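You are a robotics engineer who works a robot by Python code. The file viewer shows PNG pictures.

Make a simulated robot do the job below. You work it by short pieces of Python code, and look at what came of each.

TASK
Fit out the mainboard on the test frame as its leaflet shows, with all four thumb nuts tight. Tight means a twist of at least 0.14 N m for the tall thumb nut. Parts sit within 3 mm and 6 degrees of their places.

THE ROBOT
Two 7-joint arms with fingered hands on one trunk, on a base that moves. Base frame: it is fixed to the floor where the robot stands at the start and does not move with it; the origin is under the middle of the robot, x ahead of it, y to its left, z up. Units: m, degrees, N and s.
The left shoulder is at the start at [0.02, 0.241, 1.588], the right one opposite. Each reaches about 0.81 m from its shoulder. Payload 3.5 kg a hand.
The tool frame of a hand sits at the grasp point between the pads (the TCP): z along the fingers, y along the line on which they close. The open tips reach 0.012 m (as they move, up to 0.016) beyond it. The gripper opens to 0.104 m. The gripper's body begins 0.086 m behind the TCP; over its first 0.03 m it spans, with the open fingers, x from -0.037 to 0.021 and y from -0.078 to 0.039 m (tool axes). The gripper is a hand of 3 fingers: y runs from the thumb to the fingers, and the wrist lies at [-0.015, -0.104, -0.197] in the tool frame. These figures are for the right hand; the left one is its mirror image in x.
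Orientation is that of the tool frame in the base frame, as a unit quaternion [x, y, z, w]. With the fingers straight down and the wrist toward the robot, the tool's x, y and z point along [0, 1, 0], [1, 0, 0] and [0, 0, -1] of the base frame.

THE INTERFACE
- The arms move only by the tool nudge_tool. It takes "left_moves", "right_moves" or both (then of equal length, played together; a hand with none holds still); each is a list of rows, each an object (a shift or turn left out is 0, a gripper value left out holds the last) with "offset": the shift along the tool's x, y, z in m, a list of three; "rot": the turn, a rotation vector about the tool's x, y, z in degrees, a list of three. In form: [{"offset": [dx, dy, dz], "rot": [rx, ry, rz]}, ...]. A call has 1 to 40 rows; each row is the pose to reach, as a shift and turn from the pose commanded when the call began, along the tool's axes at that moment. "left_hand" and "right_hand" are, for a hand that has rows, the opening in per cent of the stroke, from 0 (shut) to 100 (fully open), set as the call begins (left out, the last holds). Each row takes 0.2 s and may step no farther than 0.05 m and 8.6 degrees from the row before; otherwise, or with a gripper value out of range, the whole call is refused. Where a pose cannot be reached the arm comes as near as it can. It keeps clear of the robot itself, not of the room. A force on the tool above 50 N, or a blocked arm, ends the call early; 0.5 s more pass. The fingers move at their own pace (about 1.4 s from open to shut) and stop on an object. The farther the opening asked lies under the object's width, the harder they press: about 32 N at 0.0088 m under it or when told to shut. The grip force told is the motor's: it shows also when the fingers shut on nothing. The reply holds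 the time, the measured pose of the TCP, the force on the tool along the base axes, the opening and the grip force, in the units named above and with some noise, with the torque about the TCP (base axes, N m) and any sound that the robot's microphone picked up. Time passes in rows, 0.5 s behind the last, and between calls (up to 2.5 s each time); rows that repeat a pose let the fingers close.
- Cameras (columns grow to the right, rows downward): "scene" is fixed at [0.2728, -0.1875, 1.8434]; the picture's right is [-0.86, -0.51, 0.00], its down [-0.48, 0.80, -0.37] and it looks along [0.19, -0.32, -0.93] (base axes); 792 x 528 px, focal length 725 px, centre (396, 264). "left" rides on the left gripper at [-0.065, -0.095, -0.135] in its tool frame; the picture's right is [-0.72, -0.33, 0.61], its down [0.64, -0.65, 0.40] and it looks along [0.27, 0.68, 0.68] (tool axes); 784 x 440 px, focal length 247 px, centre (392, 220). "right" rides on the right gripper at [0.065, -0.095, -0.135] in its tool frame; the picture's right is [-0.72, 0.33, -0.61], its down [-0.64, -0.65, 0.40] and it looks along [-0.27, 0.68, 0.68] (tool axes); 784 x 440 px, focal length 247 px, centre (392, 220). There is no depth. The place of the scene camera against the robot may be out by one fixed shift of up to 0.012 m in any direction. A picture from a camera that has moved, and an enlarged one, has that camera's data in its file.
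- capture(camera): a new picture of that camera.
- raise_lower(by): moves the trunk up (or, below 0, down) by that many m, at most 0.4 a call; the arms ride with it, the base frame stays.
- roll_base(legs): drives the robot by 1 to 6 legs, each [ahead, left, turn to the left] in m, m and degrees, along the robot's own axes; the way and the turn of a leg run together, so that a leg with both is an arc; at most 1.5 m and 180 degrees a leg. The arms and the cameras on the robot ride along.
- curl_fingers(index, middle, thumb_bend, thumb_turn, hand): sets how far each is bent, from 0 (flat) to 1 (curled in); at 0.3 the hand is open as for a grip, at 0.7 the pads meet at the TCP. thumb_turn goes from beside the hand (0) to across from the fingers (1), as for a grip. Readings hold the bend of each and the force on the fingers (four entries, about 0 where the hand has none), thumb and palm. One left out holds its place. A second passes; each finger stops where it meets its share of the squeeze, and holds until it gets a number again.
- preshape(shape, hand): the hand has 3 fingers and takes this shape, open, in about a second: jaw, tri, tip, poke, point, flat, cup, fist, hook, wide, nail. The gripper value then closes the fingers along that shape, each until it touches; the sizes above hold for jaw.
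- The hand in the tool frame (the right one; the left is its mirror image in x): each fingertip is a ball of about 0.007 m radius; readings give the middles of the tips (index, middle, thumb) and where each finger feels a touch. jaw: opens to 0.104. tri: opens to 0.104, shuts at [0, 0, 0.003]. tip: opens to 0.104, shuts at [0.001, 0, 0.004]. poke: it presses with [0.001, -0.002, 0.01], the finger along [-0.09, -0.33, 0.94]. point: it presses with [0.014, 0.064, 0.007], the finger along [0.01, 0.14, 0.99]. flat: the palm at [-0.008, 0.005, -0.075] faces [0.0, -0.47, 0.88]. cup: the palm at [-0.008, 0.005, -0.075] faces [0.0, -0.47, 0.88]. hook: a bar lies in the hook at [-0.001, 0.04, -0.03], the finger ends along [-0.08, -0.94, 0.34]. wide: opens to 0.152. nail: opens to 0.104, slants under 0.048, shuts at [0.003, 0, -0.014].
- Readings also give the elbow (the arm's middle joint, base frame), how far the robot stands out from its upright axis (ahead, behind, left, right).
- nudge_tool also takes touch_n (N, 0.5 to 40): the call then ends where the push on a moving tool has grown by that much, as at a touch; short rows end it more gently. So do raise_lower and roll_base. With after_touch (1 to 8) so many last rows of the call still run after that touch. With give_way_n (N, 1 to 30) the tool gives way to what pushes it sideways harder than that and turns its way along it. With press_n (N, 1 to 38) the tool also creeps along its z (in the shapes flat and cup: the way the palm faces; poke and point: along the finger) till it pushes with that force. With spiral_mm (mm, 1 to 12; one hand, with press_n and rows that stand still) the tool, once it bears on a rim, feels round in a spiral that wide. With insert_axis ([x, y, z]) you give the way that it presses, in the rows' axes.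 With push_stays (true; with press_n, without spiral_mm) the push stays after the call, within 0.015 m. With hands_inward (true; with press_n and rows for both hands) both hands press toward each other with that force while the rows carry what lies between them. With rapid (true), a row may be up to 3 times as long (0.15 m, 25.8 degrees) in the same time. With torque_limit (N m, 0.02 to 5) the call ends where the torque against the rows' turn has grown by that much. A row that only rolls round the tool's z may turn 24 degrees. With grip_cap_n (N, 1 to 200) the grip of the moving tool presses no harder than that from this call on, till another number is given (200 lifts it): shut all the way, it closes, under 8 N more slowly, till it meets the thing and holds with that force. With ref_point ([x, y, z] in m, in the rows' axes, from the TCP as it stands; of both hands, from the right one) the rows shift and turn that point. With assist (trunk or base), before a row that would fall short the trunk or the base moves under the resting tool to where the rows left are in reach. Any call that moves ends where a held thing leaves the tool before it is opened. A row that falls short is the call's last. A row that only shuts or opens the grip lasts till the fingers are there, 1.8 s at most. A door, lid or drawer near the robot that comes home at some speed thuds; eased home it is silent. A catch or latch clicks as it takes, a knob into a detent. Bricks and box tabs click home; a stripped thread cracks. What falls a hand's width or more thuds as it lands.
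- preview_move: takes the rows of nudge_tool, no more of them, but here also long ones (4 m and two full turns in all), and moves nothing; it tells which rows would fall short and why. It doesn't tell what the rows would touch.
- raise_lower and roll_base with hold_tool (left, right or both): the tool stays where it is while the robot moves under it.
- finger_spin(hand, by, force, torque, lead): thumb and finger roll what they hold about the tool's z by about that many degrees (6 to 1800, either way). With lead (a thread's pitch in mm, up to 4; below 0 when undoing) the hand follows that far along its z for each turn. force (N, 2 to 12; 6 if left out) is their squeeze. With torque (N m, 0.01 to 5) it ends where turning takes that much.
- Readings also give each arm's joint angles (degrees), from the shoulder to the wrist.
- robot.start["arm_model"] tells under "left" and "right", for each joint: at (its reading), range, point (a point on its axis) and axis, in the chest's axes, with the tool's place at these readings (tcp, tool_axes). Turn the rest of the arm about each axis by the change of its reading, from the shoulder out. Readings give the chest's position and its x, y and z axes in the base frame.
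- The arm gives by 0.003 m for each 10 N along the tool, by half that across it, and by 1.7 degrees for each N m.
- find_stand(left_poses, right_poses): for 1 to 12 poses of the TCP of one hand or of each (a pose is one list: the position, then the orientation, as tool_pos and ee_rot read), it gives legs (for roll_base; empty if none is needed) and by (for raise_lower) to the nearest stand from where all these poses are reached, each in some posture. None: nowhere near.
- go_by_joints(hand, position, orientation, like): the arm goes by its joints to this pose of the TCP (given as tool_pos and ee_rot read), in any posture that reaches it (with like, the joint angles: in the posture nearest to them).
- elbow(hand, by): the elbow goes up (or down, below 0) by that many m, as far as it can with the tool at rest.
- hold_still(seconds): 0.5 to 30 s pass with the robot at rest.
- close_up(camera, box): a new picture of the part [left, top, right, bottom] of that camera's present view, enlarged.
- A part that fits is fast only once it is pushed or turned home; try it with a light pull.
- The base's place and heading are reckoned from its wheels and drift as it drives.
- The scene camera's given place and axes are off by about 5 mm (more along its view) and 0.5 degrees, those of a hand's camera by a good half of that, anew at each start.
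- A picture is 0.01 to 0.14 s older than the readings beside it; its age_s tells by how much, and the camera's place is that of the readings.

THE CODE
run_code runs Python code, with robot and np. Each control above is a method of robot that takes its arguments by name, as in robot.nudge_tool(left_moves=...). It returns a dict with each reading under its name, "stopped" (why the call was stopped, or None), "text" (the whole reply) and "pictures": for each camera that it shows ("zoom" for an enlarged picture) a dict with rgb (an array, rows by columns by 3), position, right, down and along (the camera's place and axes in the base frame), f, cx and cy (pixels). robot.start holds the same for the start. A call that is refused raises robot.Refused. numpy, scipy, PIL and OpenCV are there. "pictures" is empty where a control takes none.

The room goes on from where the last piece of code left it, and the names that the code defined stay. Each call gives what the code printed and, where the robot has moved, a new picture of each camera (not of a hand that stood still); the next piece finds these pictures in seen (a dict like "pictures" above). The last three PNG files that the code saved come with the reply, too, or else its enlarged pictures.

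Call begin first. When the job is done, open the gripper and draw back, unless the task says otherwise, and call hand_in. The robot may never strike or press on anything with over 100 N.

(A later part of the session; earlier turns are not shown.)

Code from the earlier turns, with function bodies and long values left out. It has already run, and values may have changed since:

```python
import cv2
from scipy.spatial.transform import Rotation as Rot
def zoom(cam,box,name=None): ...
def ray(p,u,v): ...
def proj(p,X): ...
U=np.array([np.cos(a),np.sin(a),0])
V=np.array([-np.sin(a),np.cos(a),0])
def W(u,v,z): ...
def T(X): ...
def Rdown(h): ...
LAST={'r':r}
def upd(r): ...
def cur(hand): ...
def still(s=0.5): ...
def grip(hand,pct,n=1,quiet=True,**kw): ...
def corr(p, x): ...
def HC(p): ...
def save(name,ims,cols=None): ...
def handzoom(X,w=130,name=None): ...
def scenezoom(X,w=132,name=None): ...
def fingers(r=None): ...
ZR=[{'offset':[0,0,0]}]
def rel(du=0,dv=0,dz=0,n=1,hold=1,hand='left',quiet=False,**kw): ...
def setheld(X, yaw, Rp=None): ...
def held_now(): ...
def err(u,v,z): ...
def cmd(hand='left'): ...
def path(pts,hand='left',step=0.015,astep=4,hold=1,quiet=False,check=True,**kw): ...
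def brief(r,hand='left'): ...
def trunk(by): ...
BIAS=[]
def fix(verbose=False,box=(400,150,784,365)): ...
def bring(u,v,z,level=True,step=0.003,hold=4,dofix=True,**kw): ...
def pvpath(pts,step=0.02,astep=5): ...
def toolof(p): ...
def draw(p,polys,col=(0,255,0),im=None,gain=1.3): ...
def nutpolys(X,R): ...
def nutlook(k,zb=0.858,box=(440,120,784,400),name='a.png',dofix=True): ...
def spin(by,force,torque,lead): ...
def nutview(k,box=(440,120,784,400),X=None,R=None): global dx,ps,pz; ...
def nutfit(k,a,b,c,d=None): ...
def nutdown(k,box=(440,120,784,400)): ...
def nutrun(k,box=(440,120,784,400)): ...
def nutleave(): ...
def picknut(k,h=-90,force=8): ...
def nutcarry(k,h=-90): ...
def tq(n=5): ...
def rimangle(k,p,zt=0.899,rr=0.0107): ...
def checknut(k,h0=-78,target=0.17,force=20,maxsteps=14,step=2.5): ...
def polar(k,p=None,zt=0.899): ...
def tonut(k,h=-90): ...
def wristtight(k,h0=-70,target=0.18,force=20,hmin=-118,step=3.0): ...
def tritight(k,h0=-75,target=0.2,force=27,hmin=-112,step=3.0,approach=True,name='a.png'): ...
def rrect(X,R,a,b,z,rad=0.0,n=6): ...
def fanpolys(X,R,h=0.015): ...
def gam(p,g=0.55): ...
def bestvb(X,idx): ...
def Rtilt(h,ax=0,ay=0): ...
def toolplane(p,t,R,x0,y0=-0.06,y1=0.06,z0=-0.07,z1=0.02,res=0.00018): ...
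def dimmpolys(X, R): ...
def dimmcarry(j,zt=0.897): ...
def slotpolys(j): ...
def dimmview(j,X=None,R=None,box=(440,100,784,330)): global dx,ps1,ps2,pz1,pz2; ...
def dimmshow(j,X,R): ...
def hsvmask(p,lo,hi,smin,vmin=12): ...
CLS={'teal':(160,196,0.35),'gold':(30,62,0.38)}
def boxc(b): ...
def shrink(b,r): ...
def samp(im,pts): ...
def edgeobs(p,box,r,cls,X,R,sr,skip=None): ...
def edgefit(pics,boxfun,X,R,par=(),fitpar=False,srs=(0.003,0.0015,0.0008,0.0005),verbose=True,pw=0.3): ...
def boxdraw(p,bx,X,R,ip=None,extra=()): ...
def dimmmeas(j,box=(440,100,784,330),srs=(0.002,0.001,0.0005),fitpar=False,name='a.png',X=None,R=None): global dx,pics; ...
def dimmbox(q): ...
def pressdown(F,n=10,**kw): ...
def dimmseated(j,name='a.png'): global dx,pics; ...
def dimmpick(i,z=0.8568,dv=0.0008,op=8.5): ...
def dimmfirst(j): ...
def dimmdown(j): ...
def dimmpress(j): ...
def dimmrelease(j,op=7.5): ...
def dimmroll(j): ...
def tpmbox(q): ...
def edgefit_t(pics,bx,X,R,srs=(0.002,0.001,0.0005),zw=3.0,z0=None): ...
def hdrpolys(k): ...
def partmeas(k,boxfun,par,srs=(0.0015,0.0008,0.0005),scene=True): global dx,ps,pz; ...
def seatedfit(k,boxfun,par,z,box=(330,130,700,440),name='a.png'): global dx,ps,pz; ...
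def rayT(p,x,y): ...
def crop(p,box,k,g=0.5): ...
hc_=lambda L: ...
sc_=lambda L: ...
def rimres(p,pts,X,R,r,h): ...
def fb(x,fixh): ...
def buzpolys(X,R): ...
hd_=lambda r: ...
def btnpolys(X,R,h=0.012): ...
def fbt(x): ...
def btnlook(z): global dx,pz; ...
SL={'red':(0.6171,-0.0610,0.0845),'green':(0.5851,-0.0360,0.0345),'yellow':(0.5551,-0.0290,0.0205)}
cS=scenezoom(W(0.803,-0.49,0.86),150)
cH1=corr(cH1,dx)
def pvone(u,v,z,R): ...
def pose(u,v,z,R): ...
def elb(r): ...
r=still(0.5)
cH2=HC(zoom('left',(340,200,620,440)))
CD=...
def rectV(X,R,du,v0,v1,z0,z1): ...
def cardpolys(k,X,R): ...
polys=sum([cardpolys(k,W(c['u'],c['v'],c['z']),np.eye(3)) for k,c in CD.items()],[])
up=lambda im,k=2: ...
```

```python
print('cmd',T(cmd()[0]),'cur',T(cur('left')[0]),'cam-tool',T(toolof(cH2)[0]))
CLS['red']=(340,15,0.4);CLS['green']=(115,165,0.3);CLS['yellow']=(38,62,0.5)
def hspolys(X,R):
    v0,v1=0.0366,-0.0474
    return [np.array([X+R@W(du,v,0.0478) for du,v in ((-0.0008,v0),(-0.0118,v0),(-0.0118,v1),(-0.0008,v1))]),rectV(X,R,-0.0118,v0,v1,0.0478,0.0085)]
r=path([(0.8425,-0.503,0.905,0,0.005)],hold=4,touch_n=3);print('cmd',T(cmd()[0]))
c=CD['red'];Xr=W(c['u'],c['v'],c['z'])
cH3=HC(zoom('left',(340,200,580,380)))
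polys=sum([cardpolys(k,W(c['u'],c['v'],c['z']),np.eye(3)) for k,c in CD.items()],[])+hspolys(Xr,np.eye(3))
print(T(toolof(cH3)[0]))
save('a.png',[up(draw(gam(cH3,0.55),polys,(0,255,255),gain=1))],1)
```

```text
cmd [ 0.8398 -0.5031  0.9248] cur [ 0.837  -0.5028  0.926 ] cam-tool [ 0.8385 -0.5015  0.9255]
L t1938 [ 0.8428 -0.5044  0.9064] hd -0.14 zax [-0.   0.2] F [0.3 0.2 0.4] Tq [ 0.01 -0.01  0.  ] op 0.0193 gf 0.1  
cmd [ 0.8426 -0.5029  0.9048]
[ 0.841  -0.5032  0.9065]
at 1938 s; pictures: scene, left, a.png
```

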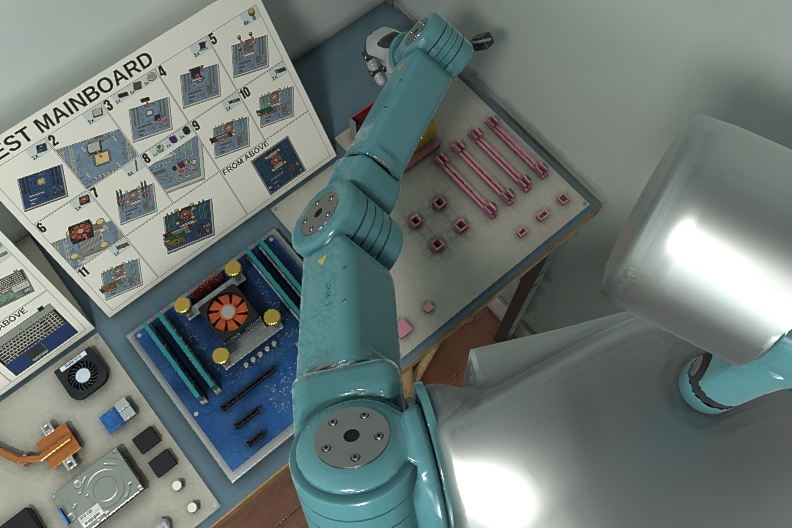

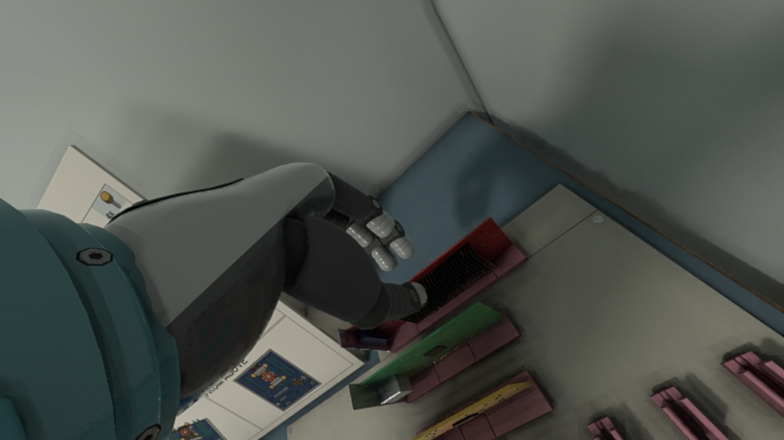

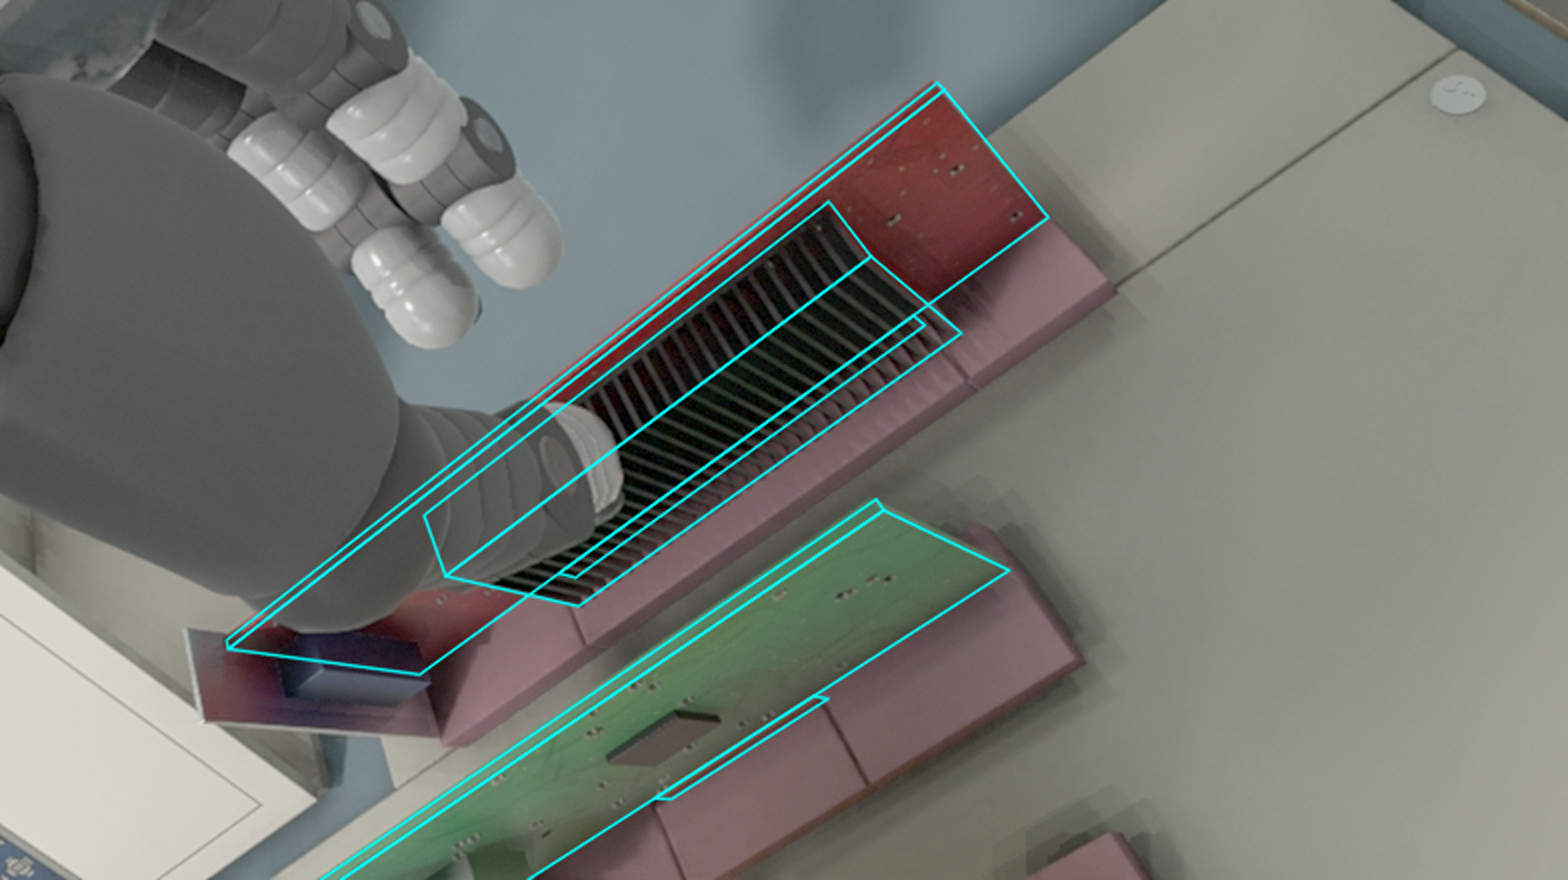

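```python
r=path([(0.8426,-0.503,0.8785,0,0.0025)],hold=3,touch_n=2.5);fingers();elb(r)
cH3=HC(zoom('left',(340,200,580,380)));print(T(toolof(cH3)[0]))
save('a.png',[up(draw(gam(cH3,0.55),polys,(0,255,255),gain=1))],1)
```

```text
L t1941 [ 0.8422 -0.5034  0.8802] hd -0.14 zax [-0.   0.2] F [-0.2 -0.2  0.5] Tq [-0.03  0.04  0.  ] op 0.0193 gf 0.1  
   tips [[-0.0083, 0.0157, 0.0037], [0.0088, 0.017, 0.0041], [0.0002, -0.0183, 0.0027]] ff [0.1, 0.1, 0.1, 0.0, 0.0, 0.0] []
   elbow [ 0.604  -0.248   1.1322] [64.9, -1.9, -67.0, 40.9, 17.3, -69.1, 75.0] chest z 1.2728
[ 0.8421 -0.5016  0.8791]
at 1941 s; pictures: scene, left, a.png
```

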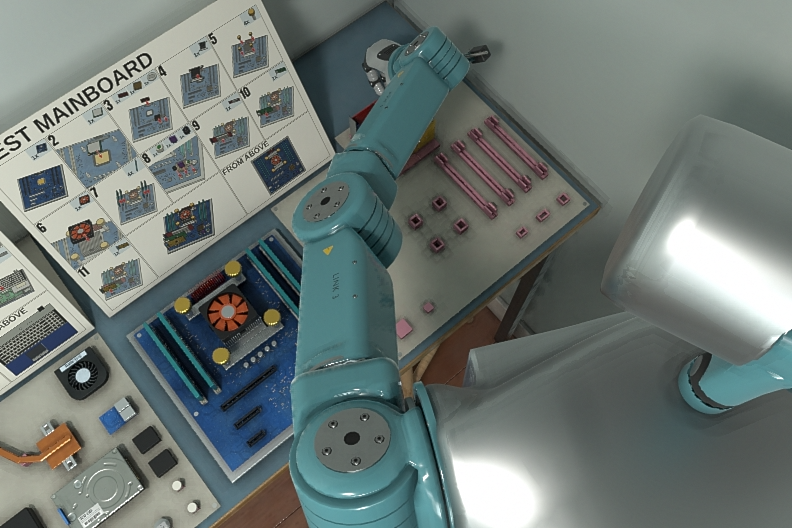

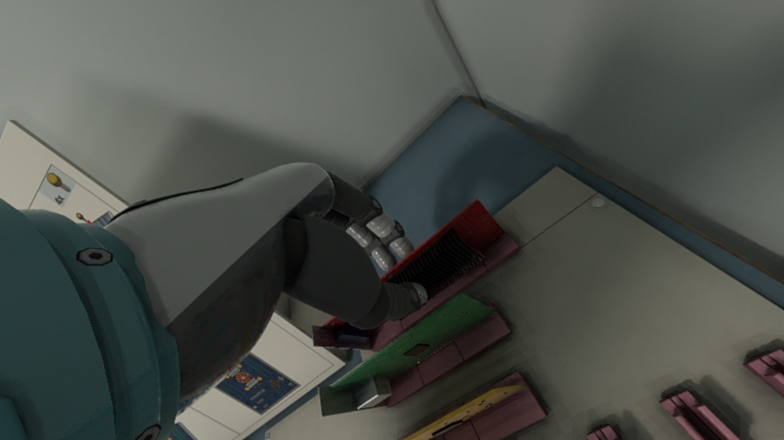

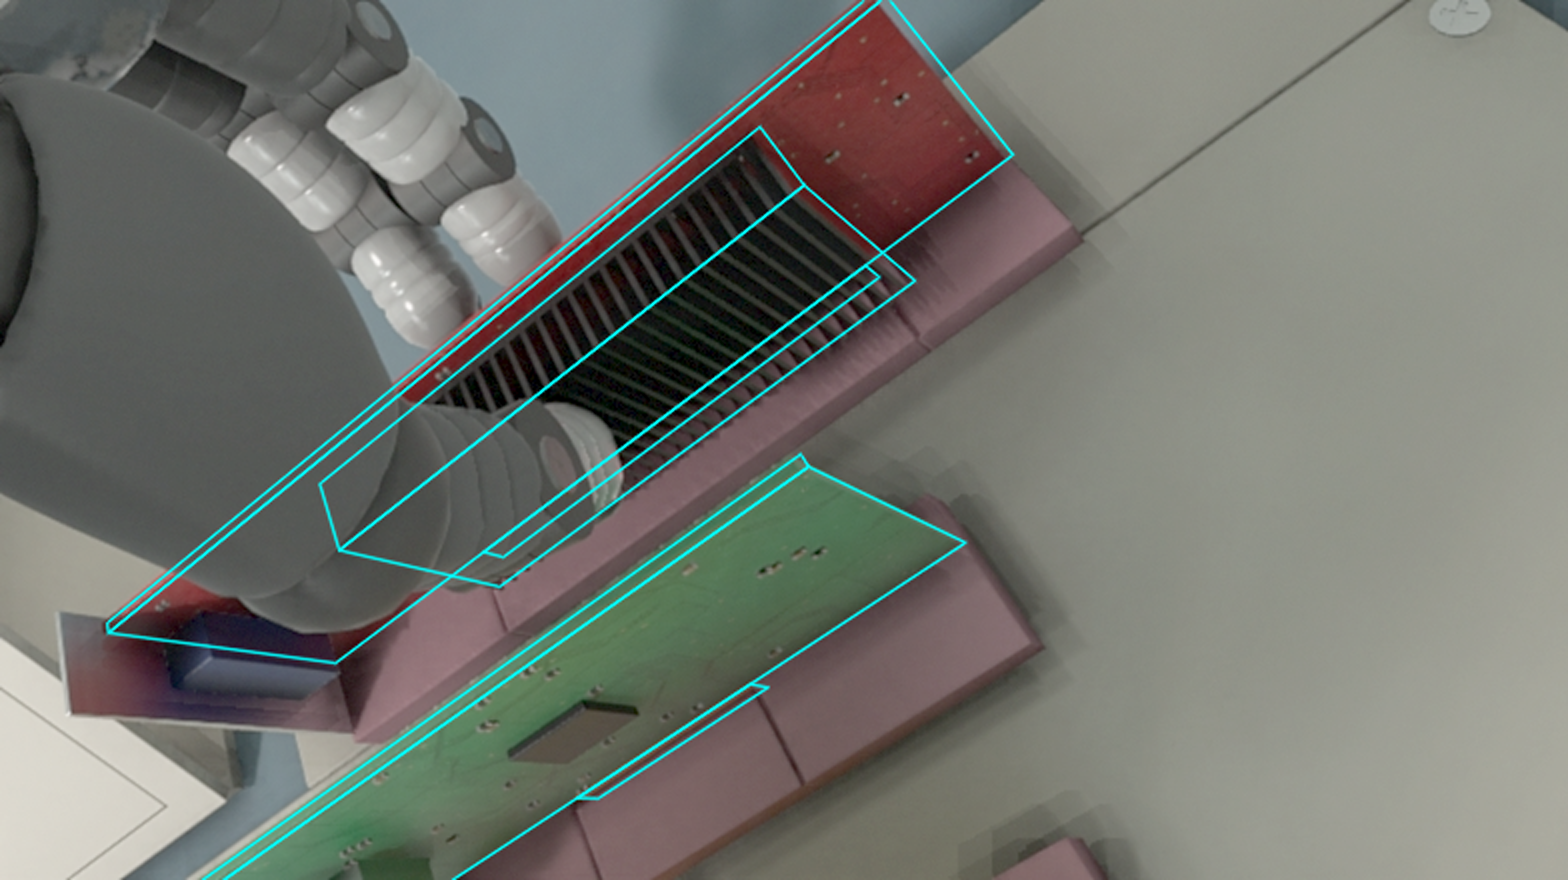

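```python
r=grip('left',16,2);fingers()
r=path([(0.8412,-0.503,0.8785,0,0.001)],hold=2,touch_n=2.5);fingers()
r=upd(robot.nudge_tool(left_moves=ZR*7,left_hand=0,grip_cap_n=15));brief(r);fingers()
cH4=HC(zoom('left',(300,170,560,380)))
r=rel(dz=0.007,n=5,hold=1,touch_n=6);assert not r['stopped']
r=rel(dz=0.02,n=7,hold=2,touch_n=6);fingers();assert not r['stopped']
r=still(1.0);print(r['left_mean force'],r['left_torque'] if 'left_torque' in r else [k for k in r if 'orque' in k])
cH5=HC(zoom('left',(300,170,560,380)))
save('a.png',[draw(gam(cH4,0.55),polys,(0,255,255),gain=1),gam(cH5,0.55)['rgb']],2)
```

```text
tips [[-0.0075, 0.014, 0.0047], [0.0091, 0.0146, 0.0041], [-0.0006, -0.0139, 0.0027]] ff [0.1, 0.0, 0.1, 0.0, 0.2, 0.0] []
L t1943 [ 0.8402 -0.5031  0.8775] hd -0.14 zax [-0.   0.2] F [ 0.7 -0.1  0.5] Tq [0.02 0.02 0.  ] op 0.0163 gf 0.0  
   tips [[-0.0085, 0.0158, 0.0041], [0.0091, 0.0146, 0.0041], [0.0003, -0.0154, 0.0031]] ff [0.1, 0.1, 0.0, 0.0, 0.1, 0.0] []
L t1945 [ 0.8401 -0.5034  0.8774] hd -0.14 zax [-0.   0.2] F [-0.4  0.4  1.4] Tq [-0.03 -0.03 -0.03] op 0.0067 gf 14.7  
   tips [[-0.0093, 0.0102, 0.0046], [0.0087, 0.0095, 0.0036], [0.0003, -0.0123, 0.0025]] ff [6.9, 7.7, 0.0, 0.1, 14.5, 0.1] [('left_touch', [[-0.0091, 0.0052, 0.0041], [0.0088, 0.0052, 0.0039], [-0.0001, -0.0068, 0.0035]])]
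L t1946 [ 0.8421 -0.5017  0.8844] hd -0.14 zax [-0.   0.2] F [-0.1  0.8 -1.3] Tq [-0.03 -0.02  0.  ] op 0.0066 gf 15.2  
L t1948 [ 0.8418 -0.501   0.906 ] hd -0.14 zax [-0.   0.2] F [-0.3  0.1 -1.2] Tq [-0.01 -0.03 -0.01] op 0.0064 gf 14.8  
   tips [[-0.0093, 0.0102, 0.0046], [0.0083, 0.0096, 0.0045], [0.0007, -0.0121, 0.0034]] ff [6.9, 8.2, 0.0, 0.0, 15.1, 0.1] [('left_touch', [[-0.0096, 0.0056, 0.0045], [0.0078, 0.0062, 0.0052], [0.0003, -0.0068, 0.0035]])]
[0.18, -0.21, -1.38] [-0.01, 0.05, 0.0]
at 1950 s; pictures: scene, left, a.png
```

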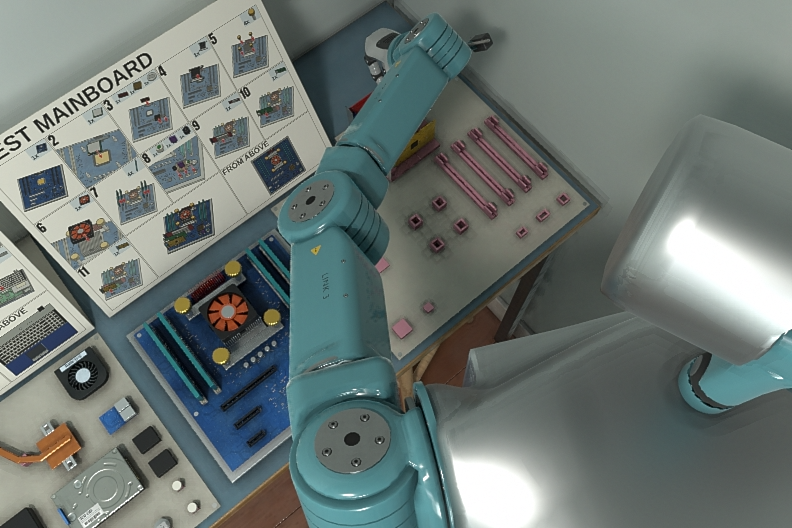

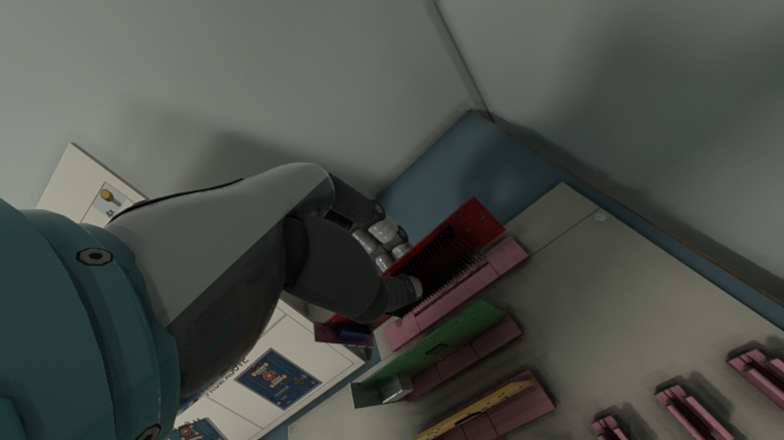

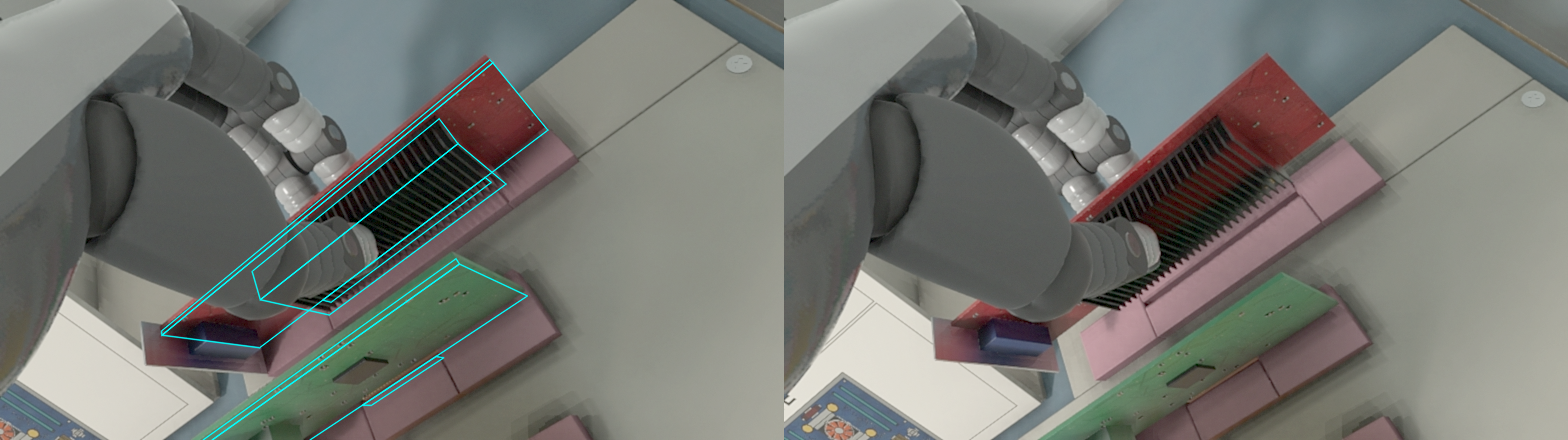

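```python
r=path([(0.8412,-0.503,0.965,0,0.01),(0.72,-0.47,0.965,0,0.012)],hold=1);fingers();elb(r)
trunk(0.07)
r=path([(0.66,-0.38,0.965,0,0.012)],hold=1);elb(r)
trunk(0.05)
pvpath([(0.60,-0.25,0.965,0),(0.612,-0.061,0.965,0),(0.612,-0.061,0.895,0)])
```

```text
L t1953 [ 0.7193 -0.4708  0.9652] hd -0.14 zax [0.1 0.1] F [-0.2 -0.2 -1.9] Tq [0.   0.   0.03] op 0.0062 gf 15.5  
   tips [[-0.0093, 0.0102, 0.0046], [0.0083, 0.0096, 0.0045], [-0.0005, -0.0124, 0.0028]] ff [7.0, 7.7, 0.0, 0.1, 14.6, 0.0] [('left_touch', [[-0.0091, 0.0065, 0.0041], [0.0076, 0.0061, 0.0054], [-0.0003, -0.0072, 0.0029]])]
   elbow [ 0.6278 -0.1797  1.113 ] [60.3, 11.5, -67.9, 93.3, 18.0, -105.4, 87.2] chest z 1.2731
L t1955 [ 0.7186 -0.4696  0.9634] hd -0.14 zax [0.  0.3] F [-0.9  0.2 -1.7] Tq [-0.04 -0.04  0.04] op 0.0064 gf 14.9  
chest [0.1375, -0.3607, 1.3442] Relbow [ 0.13   -0.5293  1.0438] Lelbow [ 0.6026 -0.177   1.1645] [55.0, 10.4, -72.8, 82.5, 15.2, -93.5, 89.5]
L t1958 [ 0.661  -0.3793  0.9633] hd -0.14 zax [0.  0.3] F [ 0.7  0.5 -1. ] Tq [-0.    0.01  0.01] op 0.0061 gf 15.2  
   elbow [ 0.5998 -0.0899  1.1445] [46.4, 25.3, -74.2, 110.9, 12.1, -104.0, 95.8] chest z 1.3446
L t1959 [ 0.6604 -0.3799  0.9624] hd -0.14 zax [0.  0.3] F [-0.2  0.2 -0.8] Tq [ 0.   -0.01  0.  ] op 0.0061 gf 15.1  
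chest [0.1332, -0.3573, 1.3926] Relbow [ 0.1232 -0.5264  1.0891] Lelbow [ 0.5844 -0.0877  1.1808] [43.0, 24.2, -77.6, 102.4, 9.0, -95.6, 97.9]
22 every row is in reach
at 1959 s; pictures: scene, right, left
```

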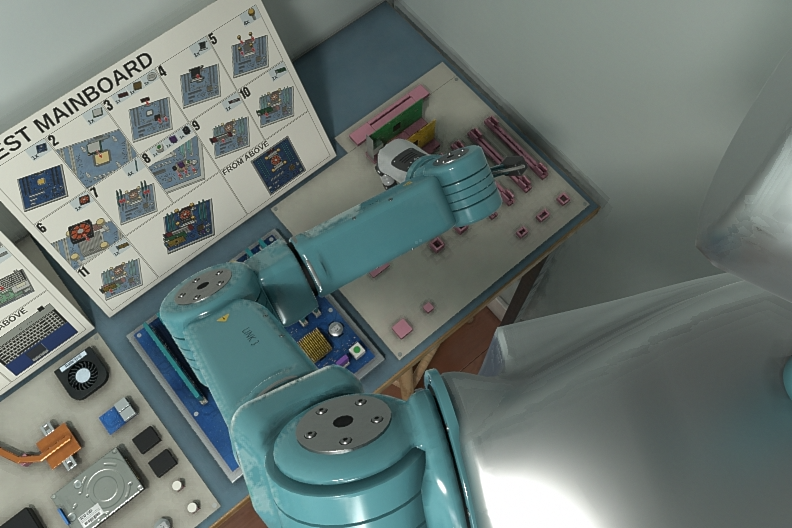

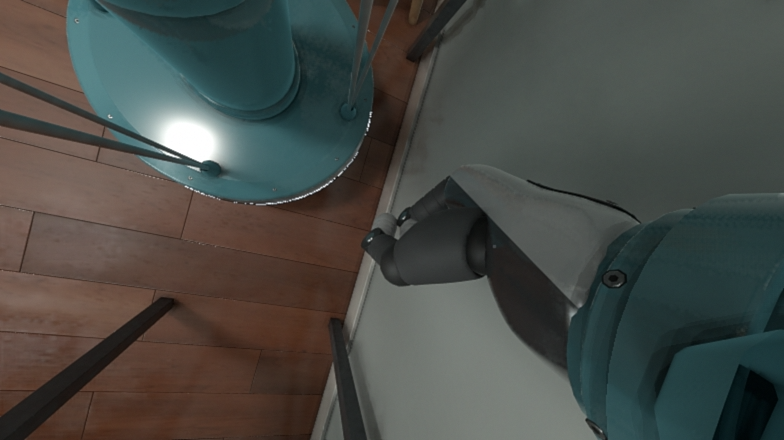

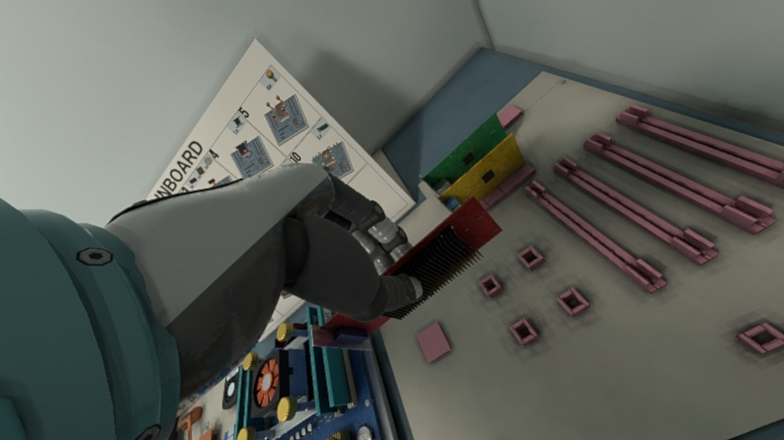

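```python
r=path([(0.60,-0.25,0.965,0,0.015),(0.606,-0.061,0.965,0,0.015)],hold=1);elb(r)
r=path([(0.612,-0.061,0.935,0,0.006)],hold=4,touch_n=3);elb(r);fingers()
BIAS.clear()
FC=(380,130,700,440)
dx=fix(True,FC);t,R=LAST['true'];print(T(t))
X=t+W(0.0049,0,-0.0455)
pH=corr(HC(zoom('left',(290,170,540,400))),dx);pS=scenezoom(X+W(0,0,0.02),170)
polys=cardpolys('red',X,np.eye(3))+hspolys(X,np.eye(3))
save('a.png',[up(draw(gam(pH,0.55),polys,(0,255,255),gain=1))],1)
save('b.png',[up(draw(gam(pS,0.6),polys,(0,255,255),gain=1))],1)
```

```text
L t1964 [ 0.6062 -0.0605  0.9646] hd -0.14 zax [0.1 0.1] F [-0.  -0.5 -2. ] Tq [0.01 0.01 0.03] op 0.0064 gf 14.8  
   elbow [0.5155 0.1693 1.3424] [19.8, 84.7, -83.9, 136.0, -10.3, -67.2, 117.6] chest z 1.3923
L t1966 [ 0.6112 -0.0605  0.9353] hd -0.14 zax [0.  0.3] F [ 0.7  0.4 -1.5] Tq [ 0.02 -0.03 -0.03] op 0.0065 gf 15.0  
   elbow [0.5166 0.1637 1.3176] [18.6, 80.4, -84.1, 129.6, -12.1, -65.3, 118.7] chest z 1.3923
   tips [[-0.0075, 0.0097, 0.0044], [0.0088, 0.0106, 0.0051], [0.0011, -0.012, 0.0026]] ff [7.7, 7.2, 0.0, 0.0, 14.9, 0.0] [('left_touch', [[-0.0081, 0.0057, 0.0042], [0.0089, 0.0055, 0.0036], [0.0004, -0.0077, 0.0026]])]
localize n 212 res 0.035 mm true-read TCP mm [-0.34 -0.17  0.35] rot [ 0.05  0.01 -0.02]
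[ 0.6113 -0.0604  0.9354]
at 1967 s; pictures: scene, left, a.png, b.png
```

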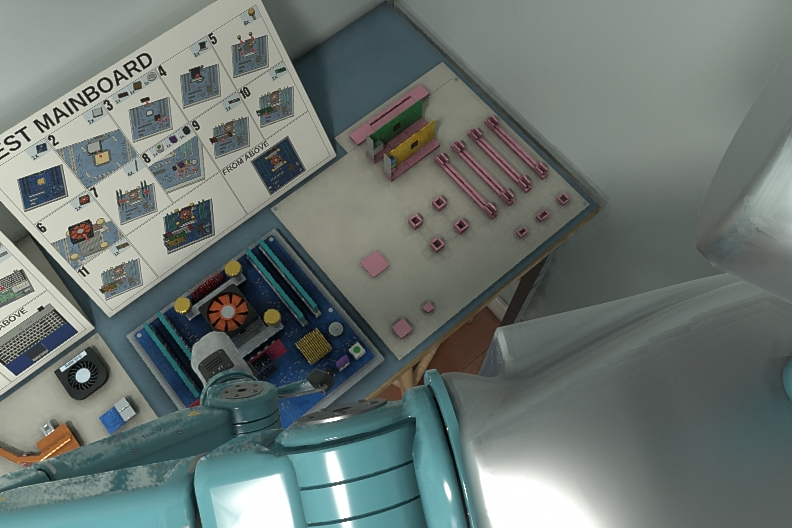

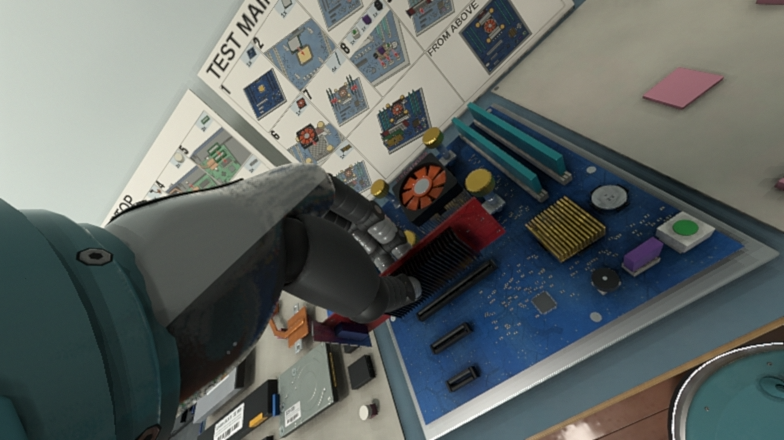

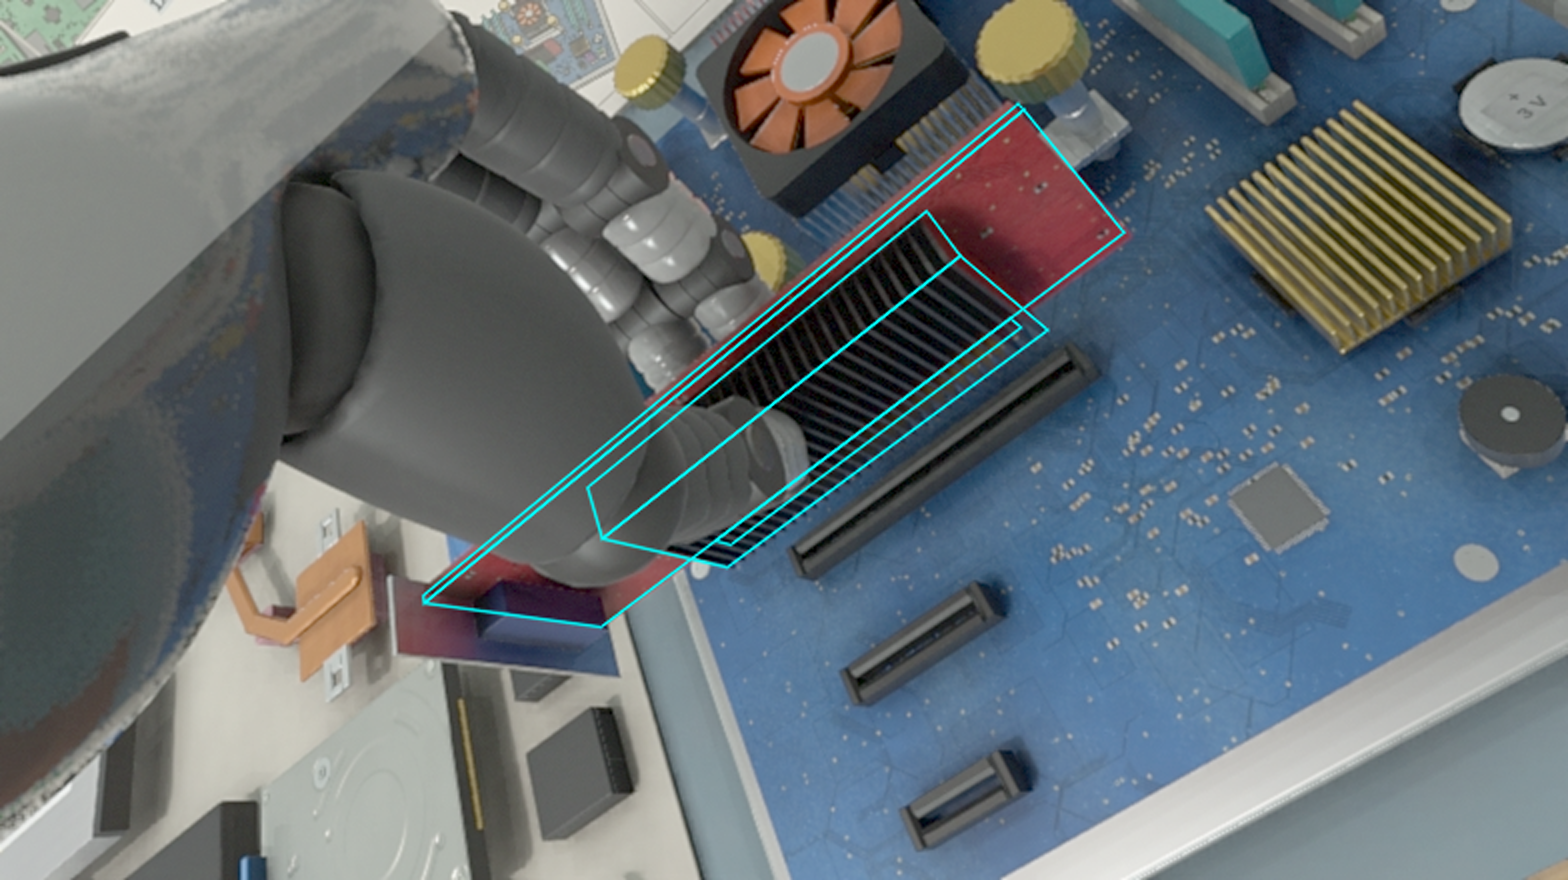

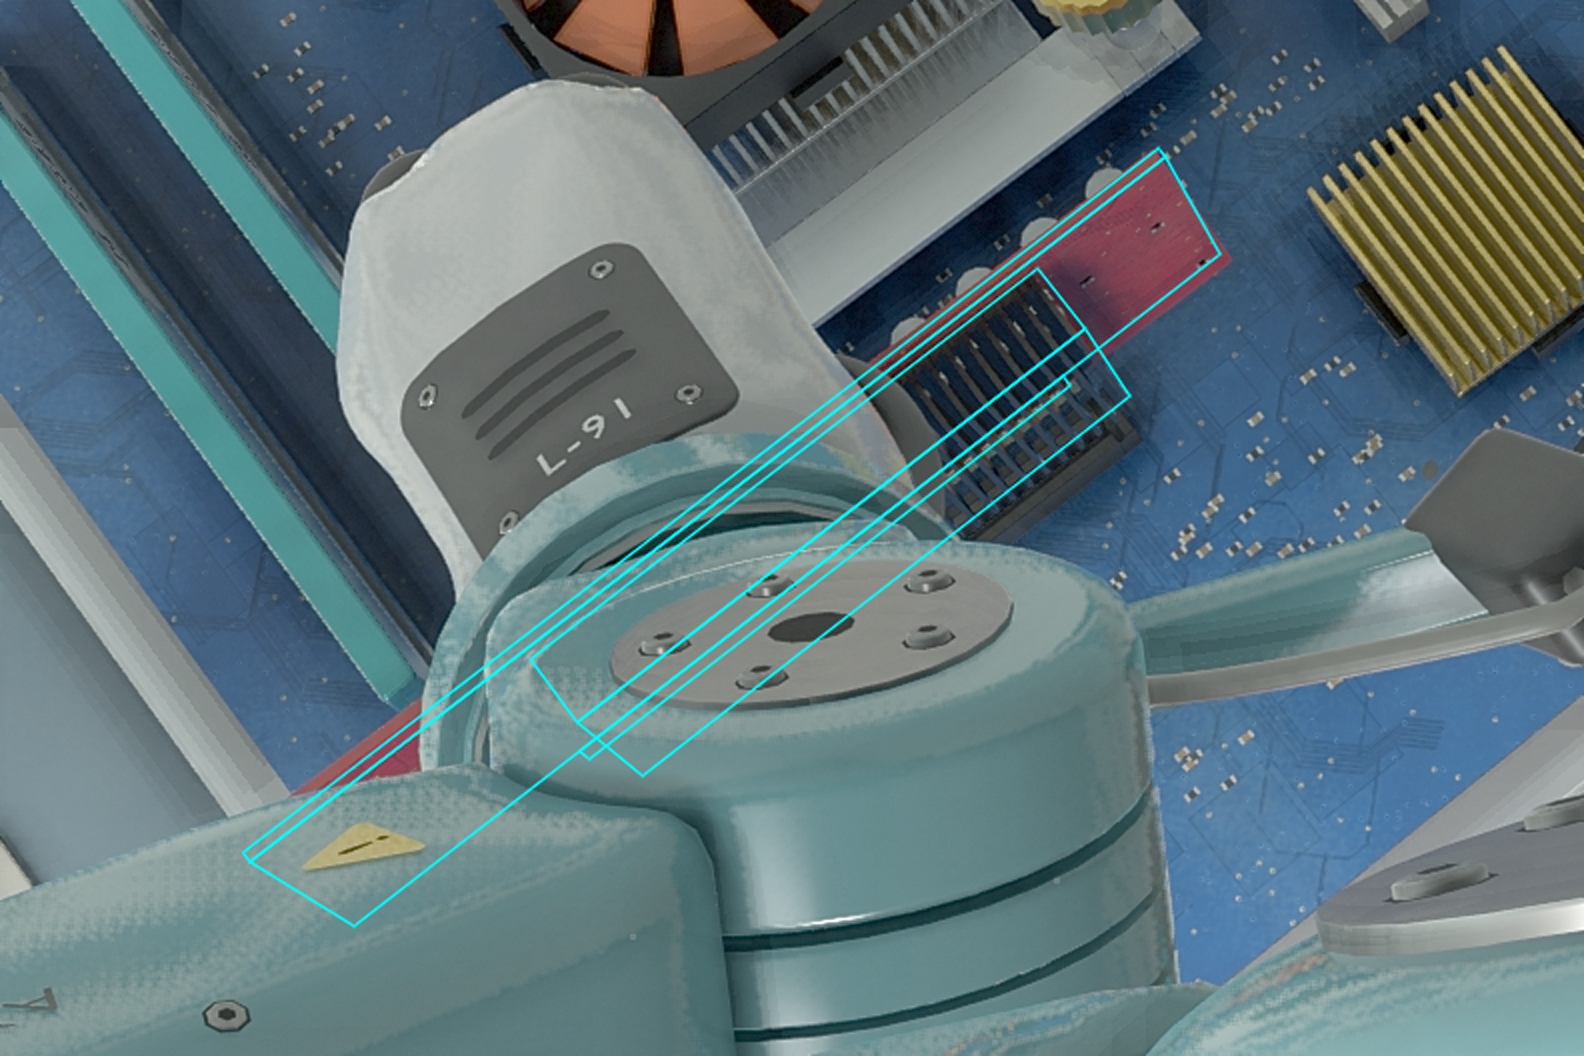

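```python
CLS['red']=(325,20,0.33)
def cardbox(k):
    c=CD[k]
    def f(q):
        H,L=q;vr=c['Lt']/2+c['a']-c['L'];vl=vr+L
        return [(((-0.0008,0.0008),(vr,vl),(0,H)),0.0,k,lambda a,b:a[1]>vl-0.002 and b[1]>vl-0.002,None)]
    return f
def slotp(k):
    u,v,L=SL[k];X=W(u,v,0.8535);return [rrect(X,np.eye(3),0.008,L+0.006,0),rrect(X,np.eye(3),0.0022,L,-0.0014)]
pics=[corr(handzoom(X+W(0,-0.045,0.025),130),dx),corr(handzoom(X+W(0,0.055,0.02),130),dx),scenezoom(X+W(0,-0.05,0.025),66),scenezoom(X+W(0,0.06,0.04),66)]
for fp in (False,True):
    X1,R1,par=edgefit(pics,cardbox('red'),X,np.eye(3),(0.054,0.150),fp,srs=(0.003,0.0015,0.0008,0.0005),pw=0.05)
save('a.png',[boxdraw(p,cardbox('red')(par),X1,R1,i,slotp('red')) for i,p in enumerate(pics)],2)
```

```text
fit [ 0.6155 -0.0612  0.8892] rot [-1.79  1.86 -1.42] n [127, 44, 125, 27] med res 0.035 
fit [ 0.6157 -0.0612  0.8887] rot [-1.83  1.59 -1.44] n [125, 44, 125, 27] med res 0.019 [ 54.53 150.  ]
at 1967 s; pictures: a.png
```

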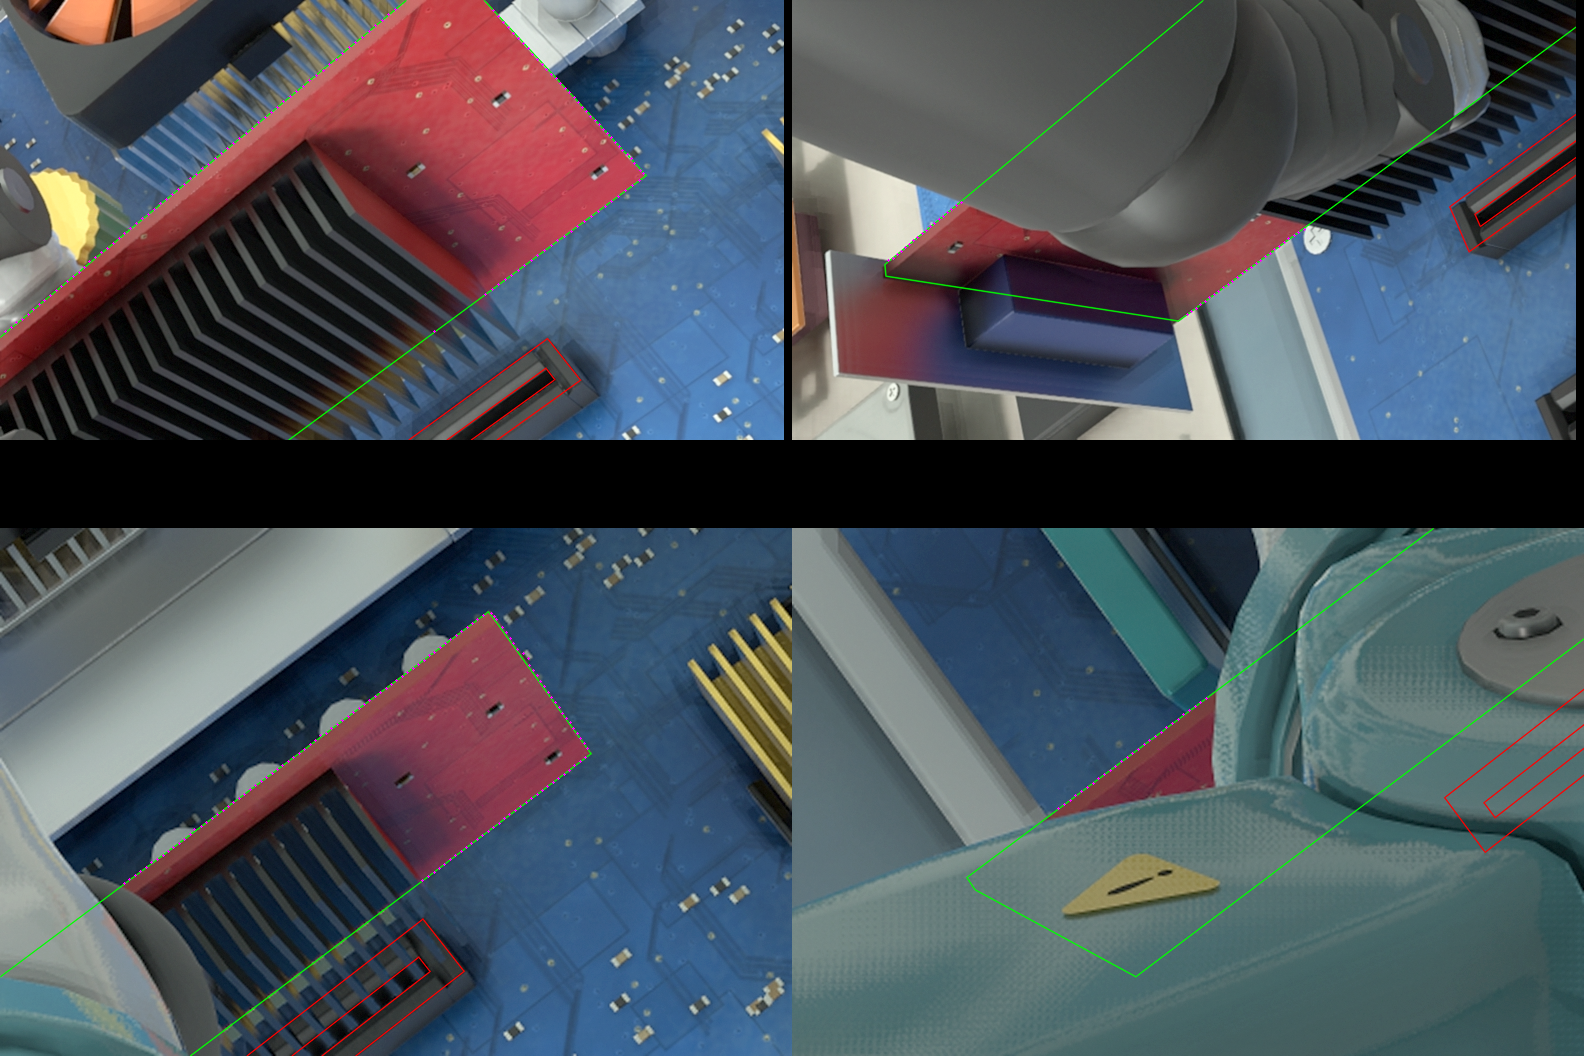

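```python
CD['red']['H']=0.0545
setheld(X1,0,R1)
def onplane(p,x,y,X,R,du=-0.0008):
    o,d=ray(p,x,y);n=R@W(1,0,0);s=((X+n*du-o)@n)/(d@n);return T(R.T@(o+s*d-X))*1000
TR={}
for k,H in (('red',0.0545),('green',0.0525),('yellow',0.0525)):
    c=CD[k]
    X0,R0,p0=edgefit([cS,cH1,cH3] if False else [cS,cH1],cardbox(k),W(c['u'],c['v'],0.8335),np.eye(3),(H,c['L']),True,srs=(0.002,0.001,0.0005),pw=0.05)
    TR[k]=(X0,R0,p0)
# vertical-plane rectification of the scene zoom
def vrect(p,X,R,du,v0,v1,z0,z1,res=0.00012,g=0.6):
    vs=np.arange(v0,v1,-res);zs=np.arange(z1,z0,-res);Vv,Zz=np.meshgrid(vs,zs)
    P=X+(du*U+Vv[...,None]*V+Zz[...,None]*np.array([0,0,1.0]))@R.T;c=proj(p,P.reshape(-1,3)).reshape(*Vv.shape,2)
    im=cv2.remap(gam(p,g)['rgb'],(c[...,0]-0.5).astype(np.float32),(c[...,1]-0.5).astype(np.float32),cv2.INTER_CUBIC)
    for gv in range(int(v1*200),int(v0*200)+1):
        x=int((v0-gv/200)/res);cv2.line(im,(x,0),(x,8),(255,255,0),1)
        if gv%2==0: cv2.putText(im,'%d'%(gv*5),(x-10,20),0,0.4,(255,255,255),1)
    for gz in range(int(z0*200),int(z1*200)+1):
        y=int((z1-gz/200)/res);cv2.line(im,(0,y),(8,y),(255,255,0),1);cv2.putText(im,'%d'%(gz*5),(10,y+4),0,0.4,(255,255,255),1)
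    return im
ims=[]
for k in CD:
    c=CD[k];X0,R0,p0=TR[k];im=vrect(cS,X0,R0,-0.0008,0.085,-0.085,-0.012,0.012)
    for vv in (c['Lt']/2,-c['Lt']/2,c['Lt']/2+c['a']-c['L']):
        x=int((0.085-vv)/0.00012);cv2.line(im,(x,40),(x,90),(0,255,255),1)
    ims.append(im)
save('a.png',ims,1)
```

```text
fit [ 0.8447 -0.5024  0.8343] rot [-0.16 -0.01 -0.14] n [40, 12] med res 0.064 [ 52.78 150.  ]
fit [ 0.8028 -0.4776  0.8351] rot [0.18 0.25 0.09] n [66, 39] med res 0.037 [ 52.54 110.  ]
fit [ 0.7608 -0.4707  0.8344] rot [0.21 0.45 0.14] n [64, 105] med res 0.047 [ 52.84 100.  ]
at 1967 s; pictures: a.png
```

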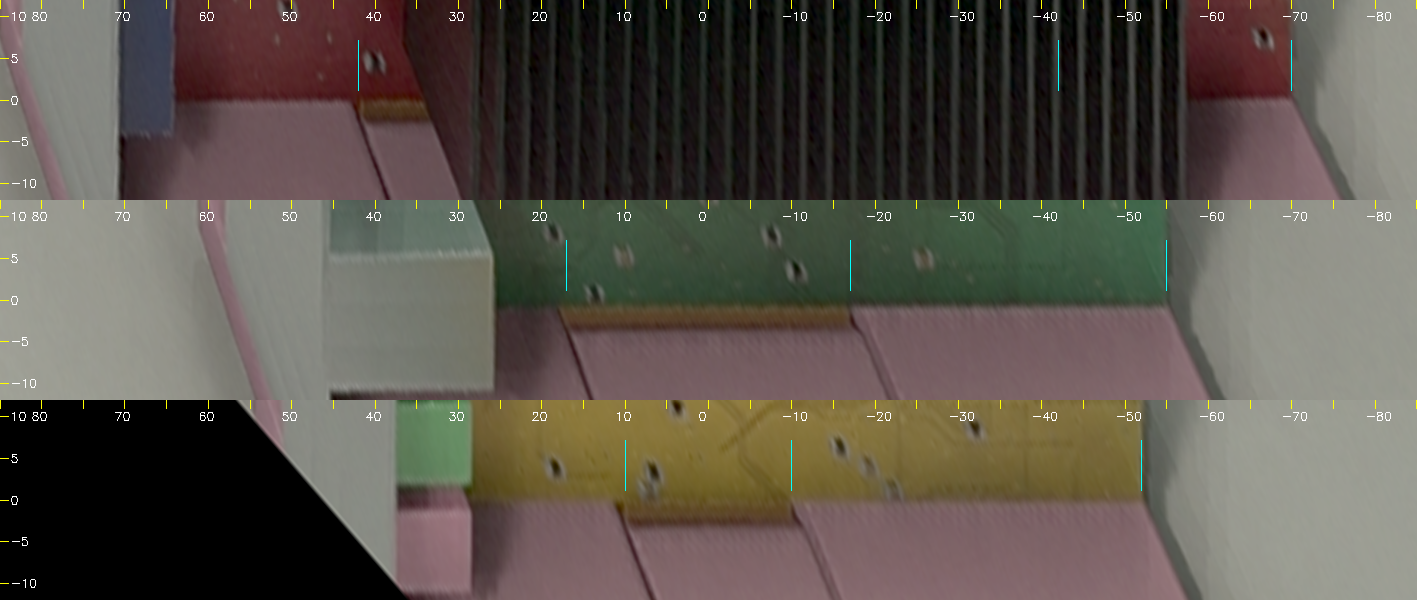

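```python
def cardmeas(k,srs=(0.002,0.001,0.0005),X=None,R=None,fitpar=False,name='a.png',scene=True):
    global dx,pics
    dx=fix(False,FC);c=CD[k];vl=c['Lt']/2+c['a'];vr=vl-c['L']
    if X is None: X,R=held_now()
    pics=[corr(handzoom(X+W(0,vr+0.028,0.025),150),dx),corr(handzoom(X+W(0,vl-0.028,0.015),130),dx),scenezoom(X+W(0,vr+0.02,0.025),66),scenezoom(X+W(0,vl-0.02,0.035),66)]
    X,R,par=edgefit(pics,cardbox(k),X,R,(c['H'],c['L']),fitpar,srs=srs,pw=0.05)
    setheld(X,0,R)
    save(name,[boxdraw(p,cardbox(k)(par),X,R,i,slotp(k)) for i,p in enumerate(pics)],2)
    return X,R
su,sv,_=SL['red']
r=bring(su,sv,0.88,level=True,hold=1,dofix=False,touch_n=3,quiet=True)
r=bring(su,sv,0.867,level=True,hold=4,dofix=False,touch_n=3);fingers()
X,R=cardmeas('red');err(su,sv,0.867)
```

```text
L t1970 [ 0.6121 -0.0618  0.9135] hd 1.39 zax [1.3 1.7] F [ 0.3 -0.2 -1.9] Tq [-0.    0.03 -0.03] op 0.0065 gf 14.2  
   tips [[-0.0075, 0.0097, 0.0044], [0.0088, 0.0106, 0.0051], [0.0011, -0.012, 0.0026]] ff [7.5, 7.2, 0.0, 0.1, 14.9, 0.0] [('left_touch', [[-0.0081, 0.0062, 0.0038], [0.0098, 0.0067, 0.0035], [0.0014, -0.007, 0.004]])]
fit [ 0.6169 -0.0608  0.8675] rot [-0.19  0.3   0.25] n [123, 41, 116, 47] med res 0.020 
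  err mm [ 0.21 -0.17 -0.5 ] deg [ 0.19 -0.3  -0.25]
at 1970 s; pictures: scene, left, a.png
```

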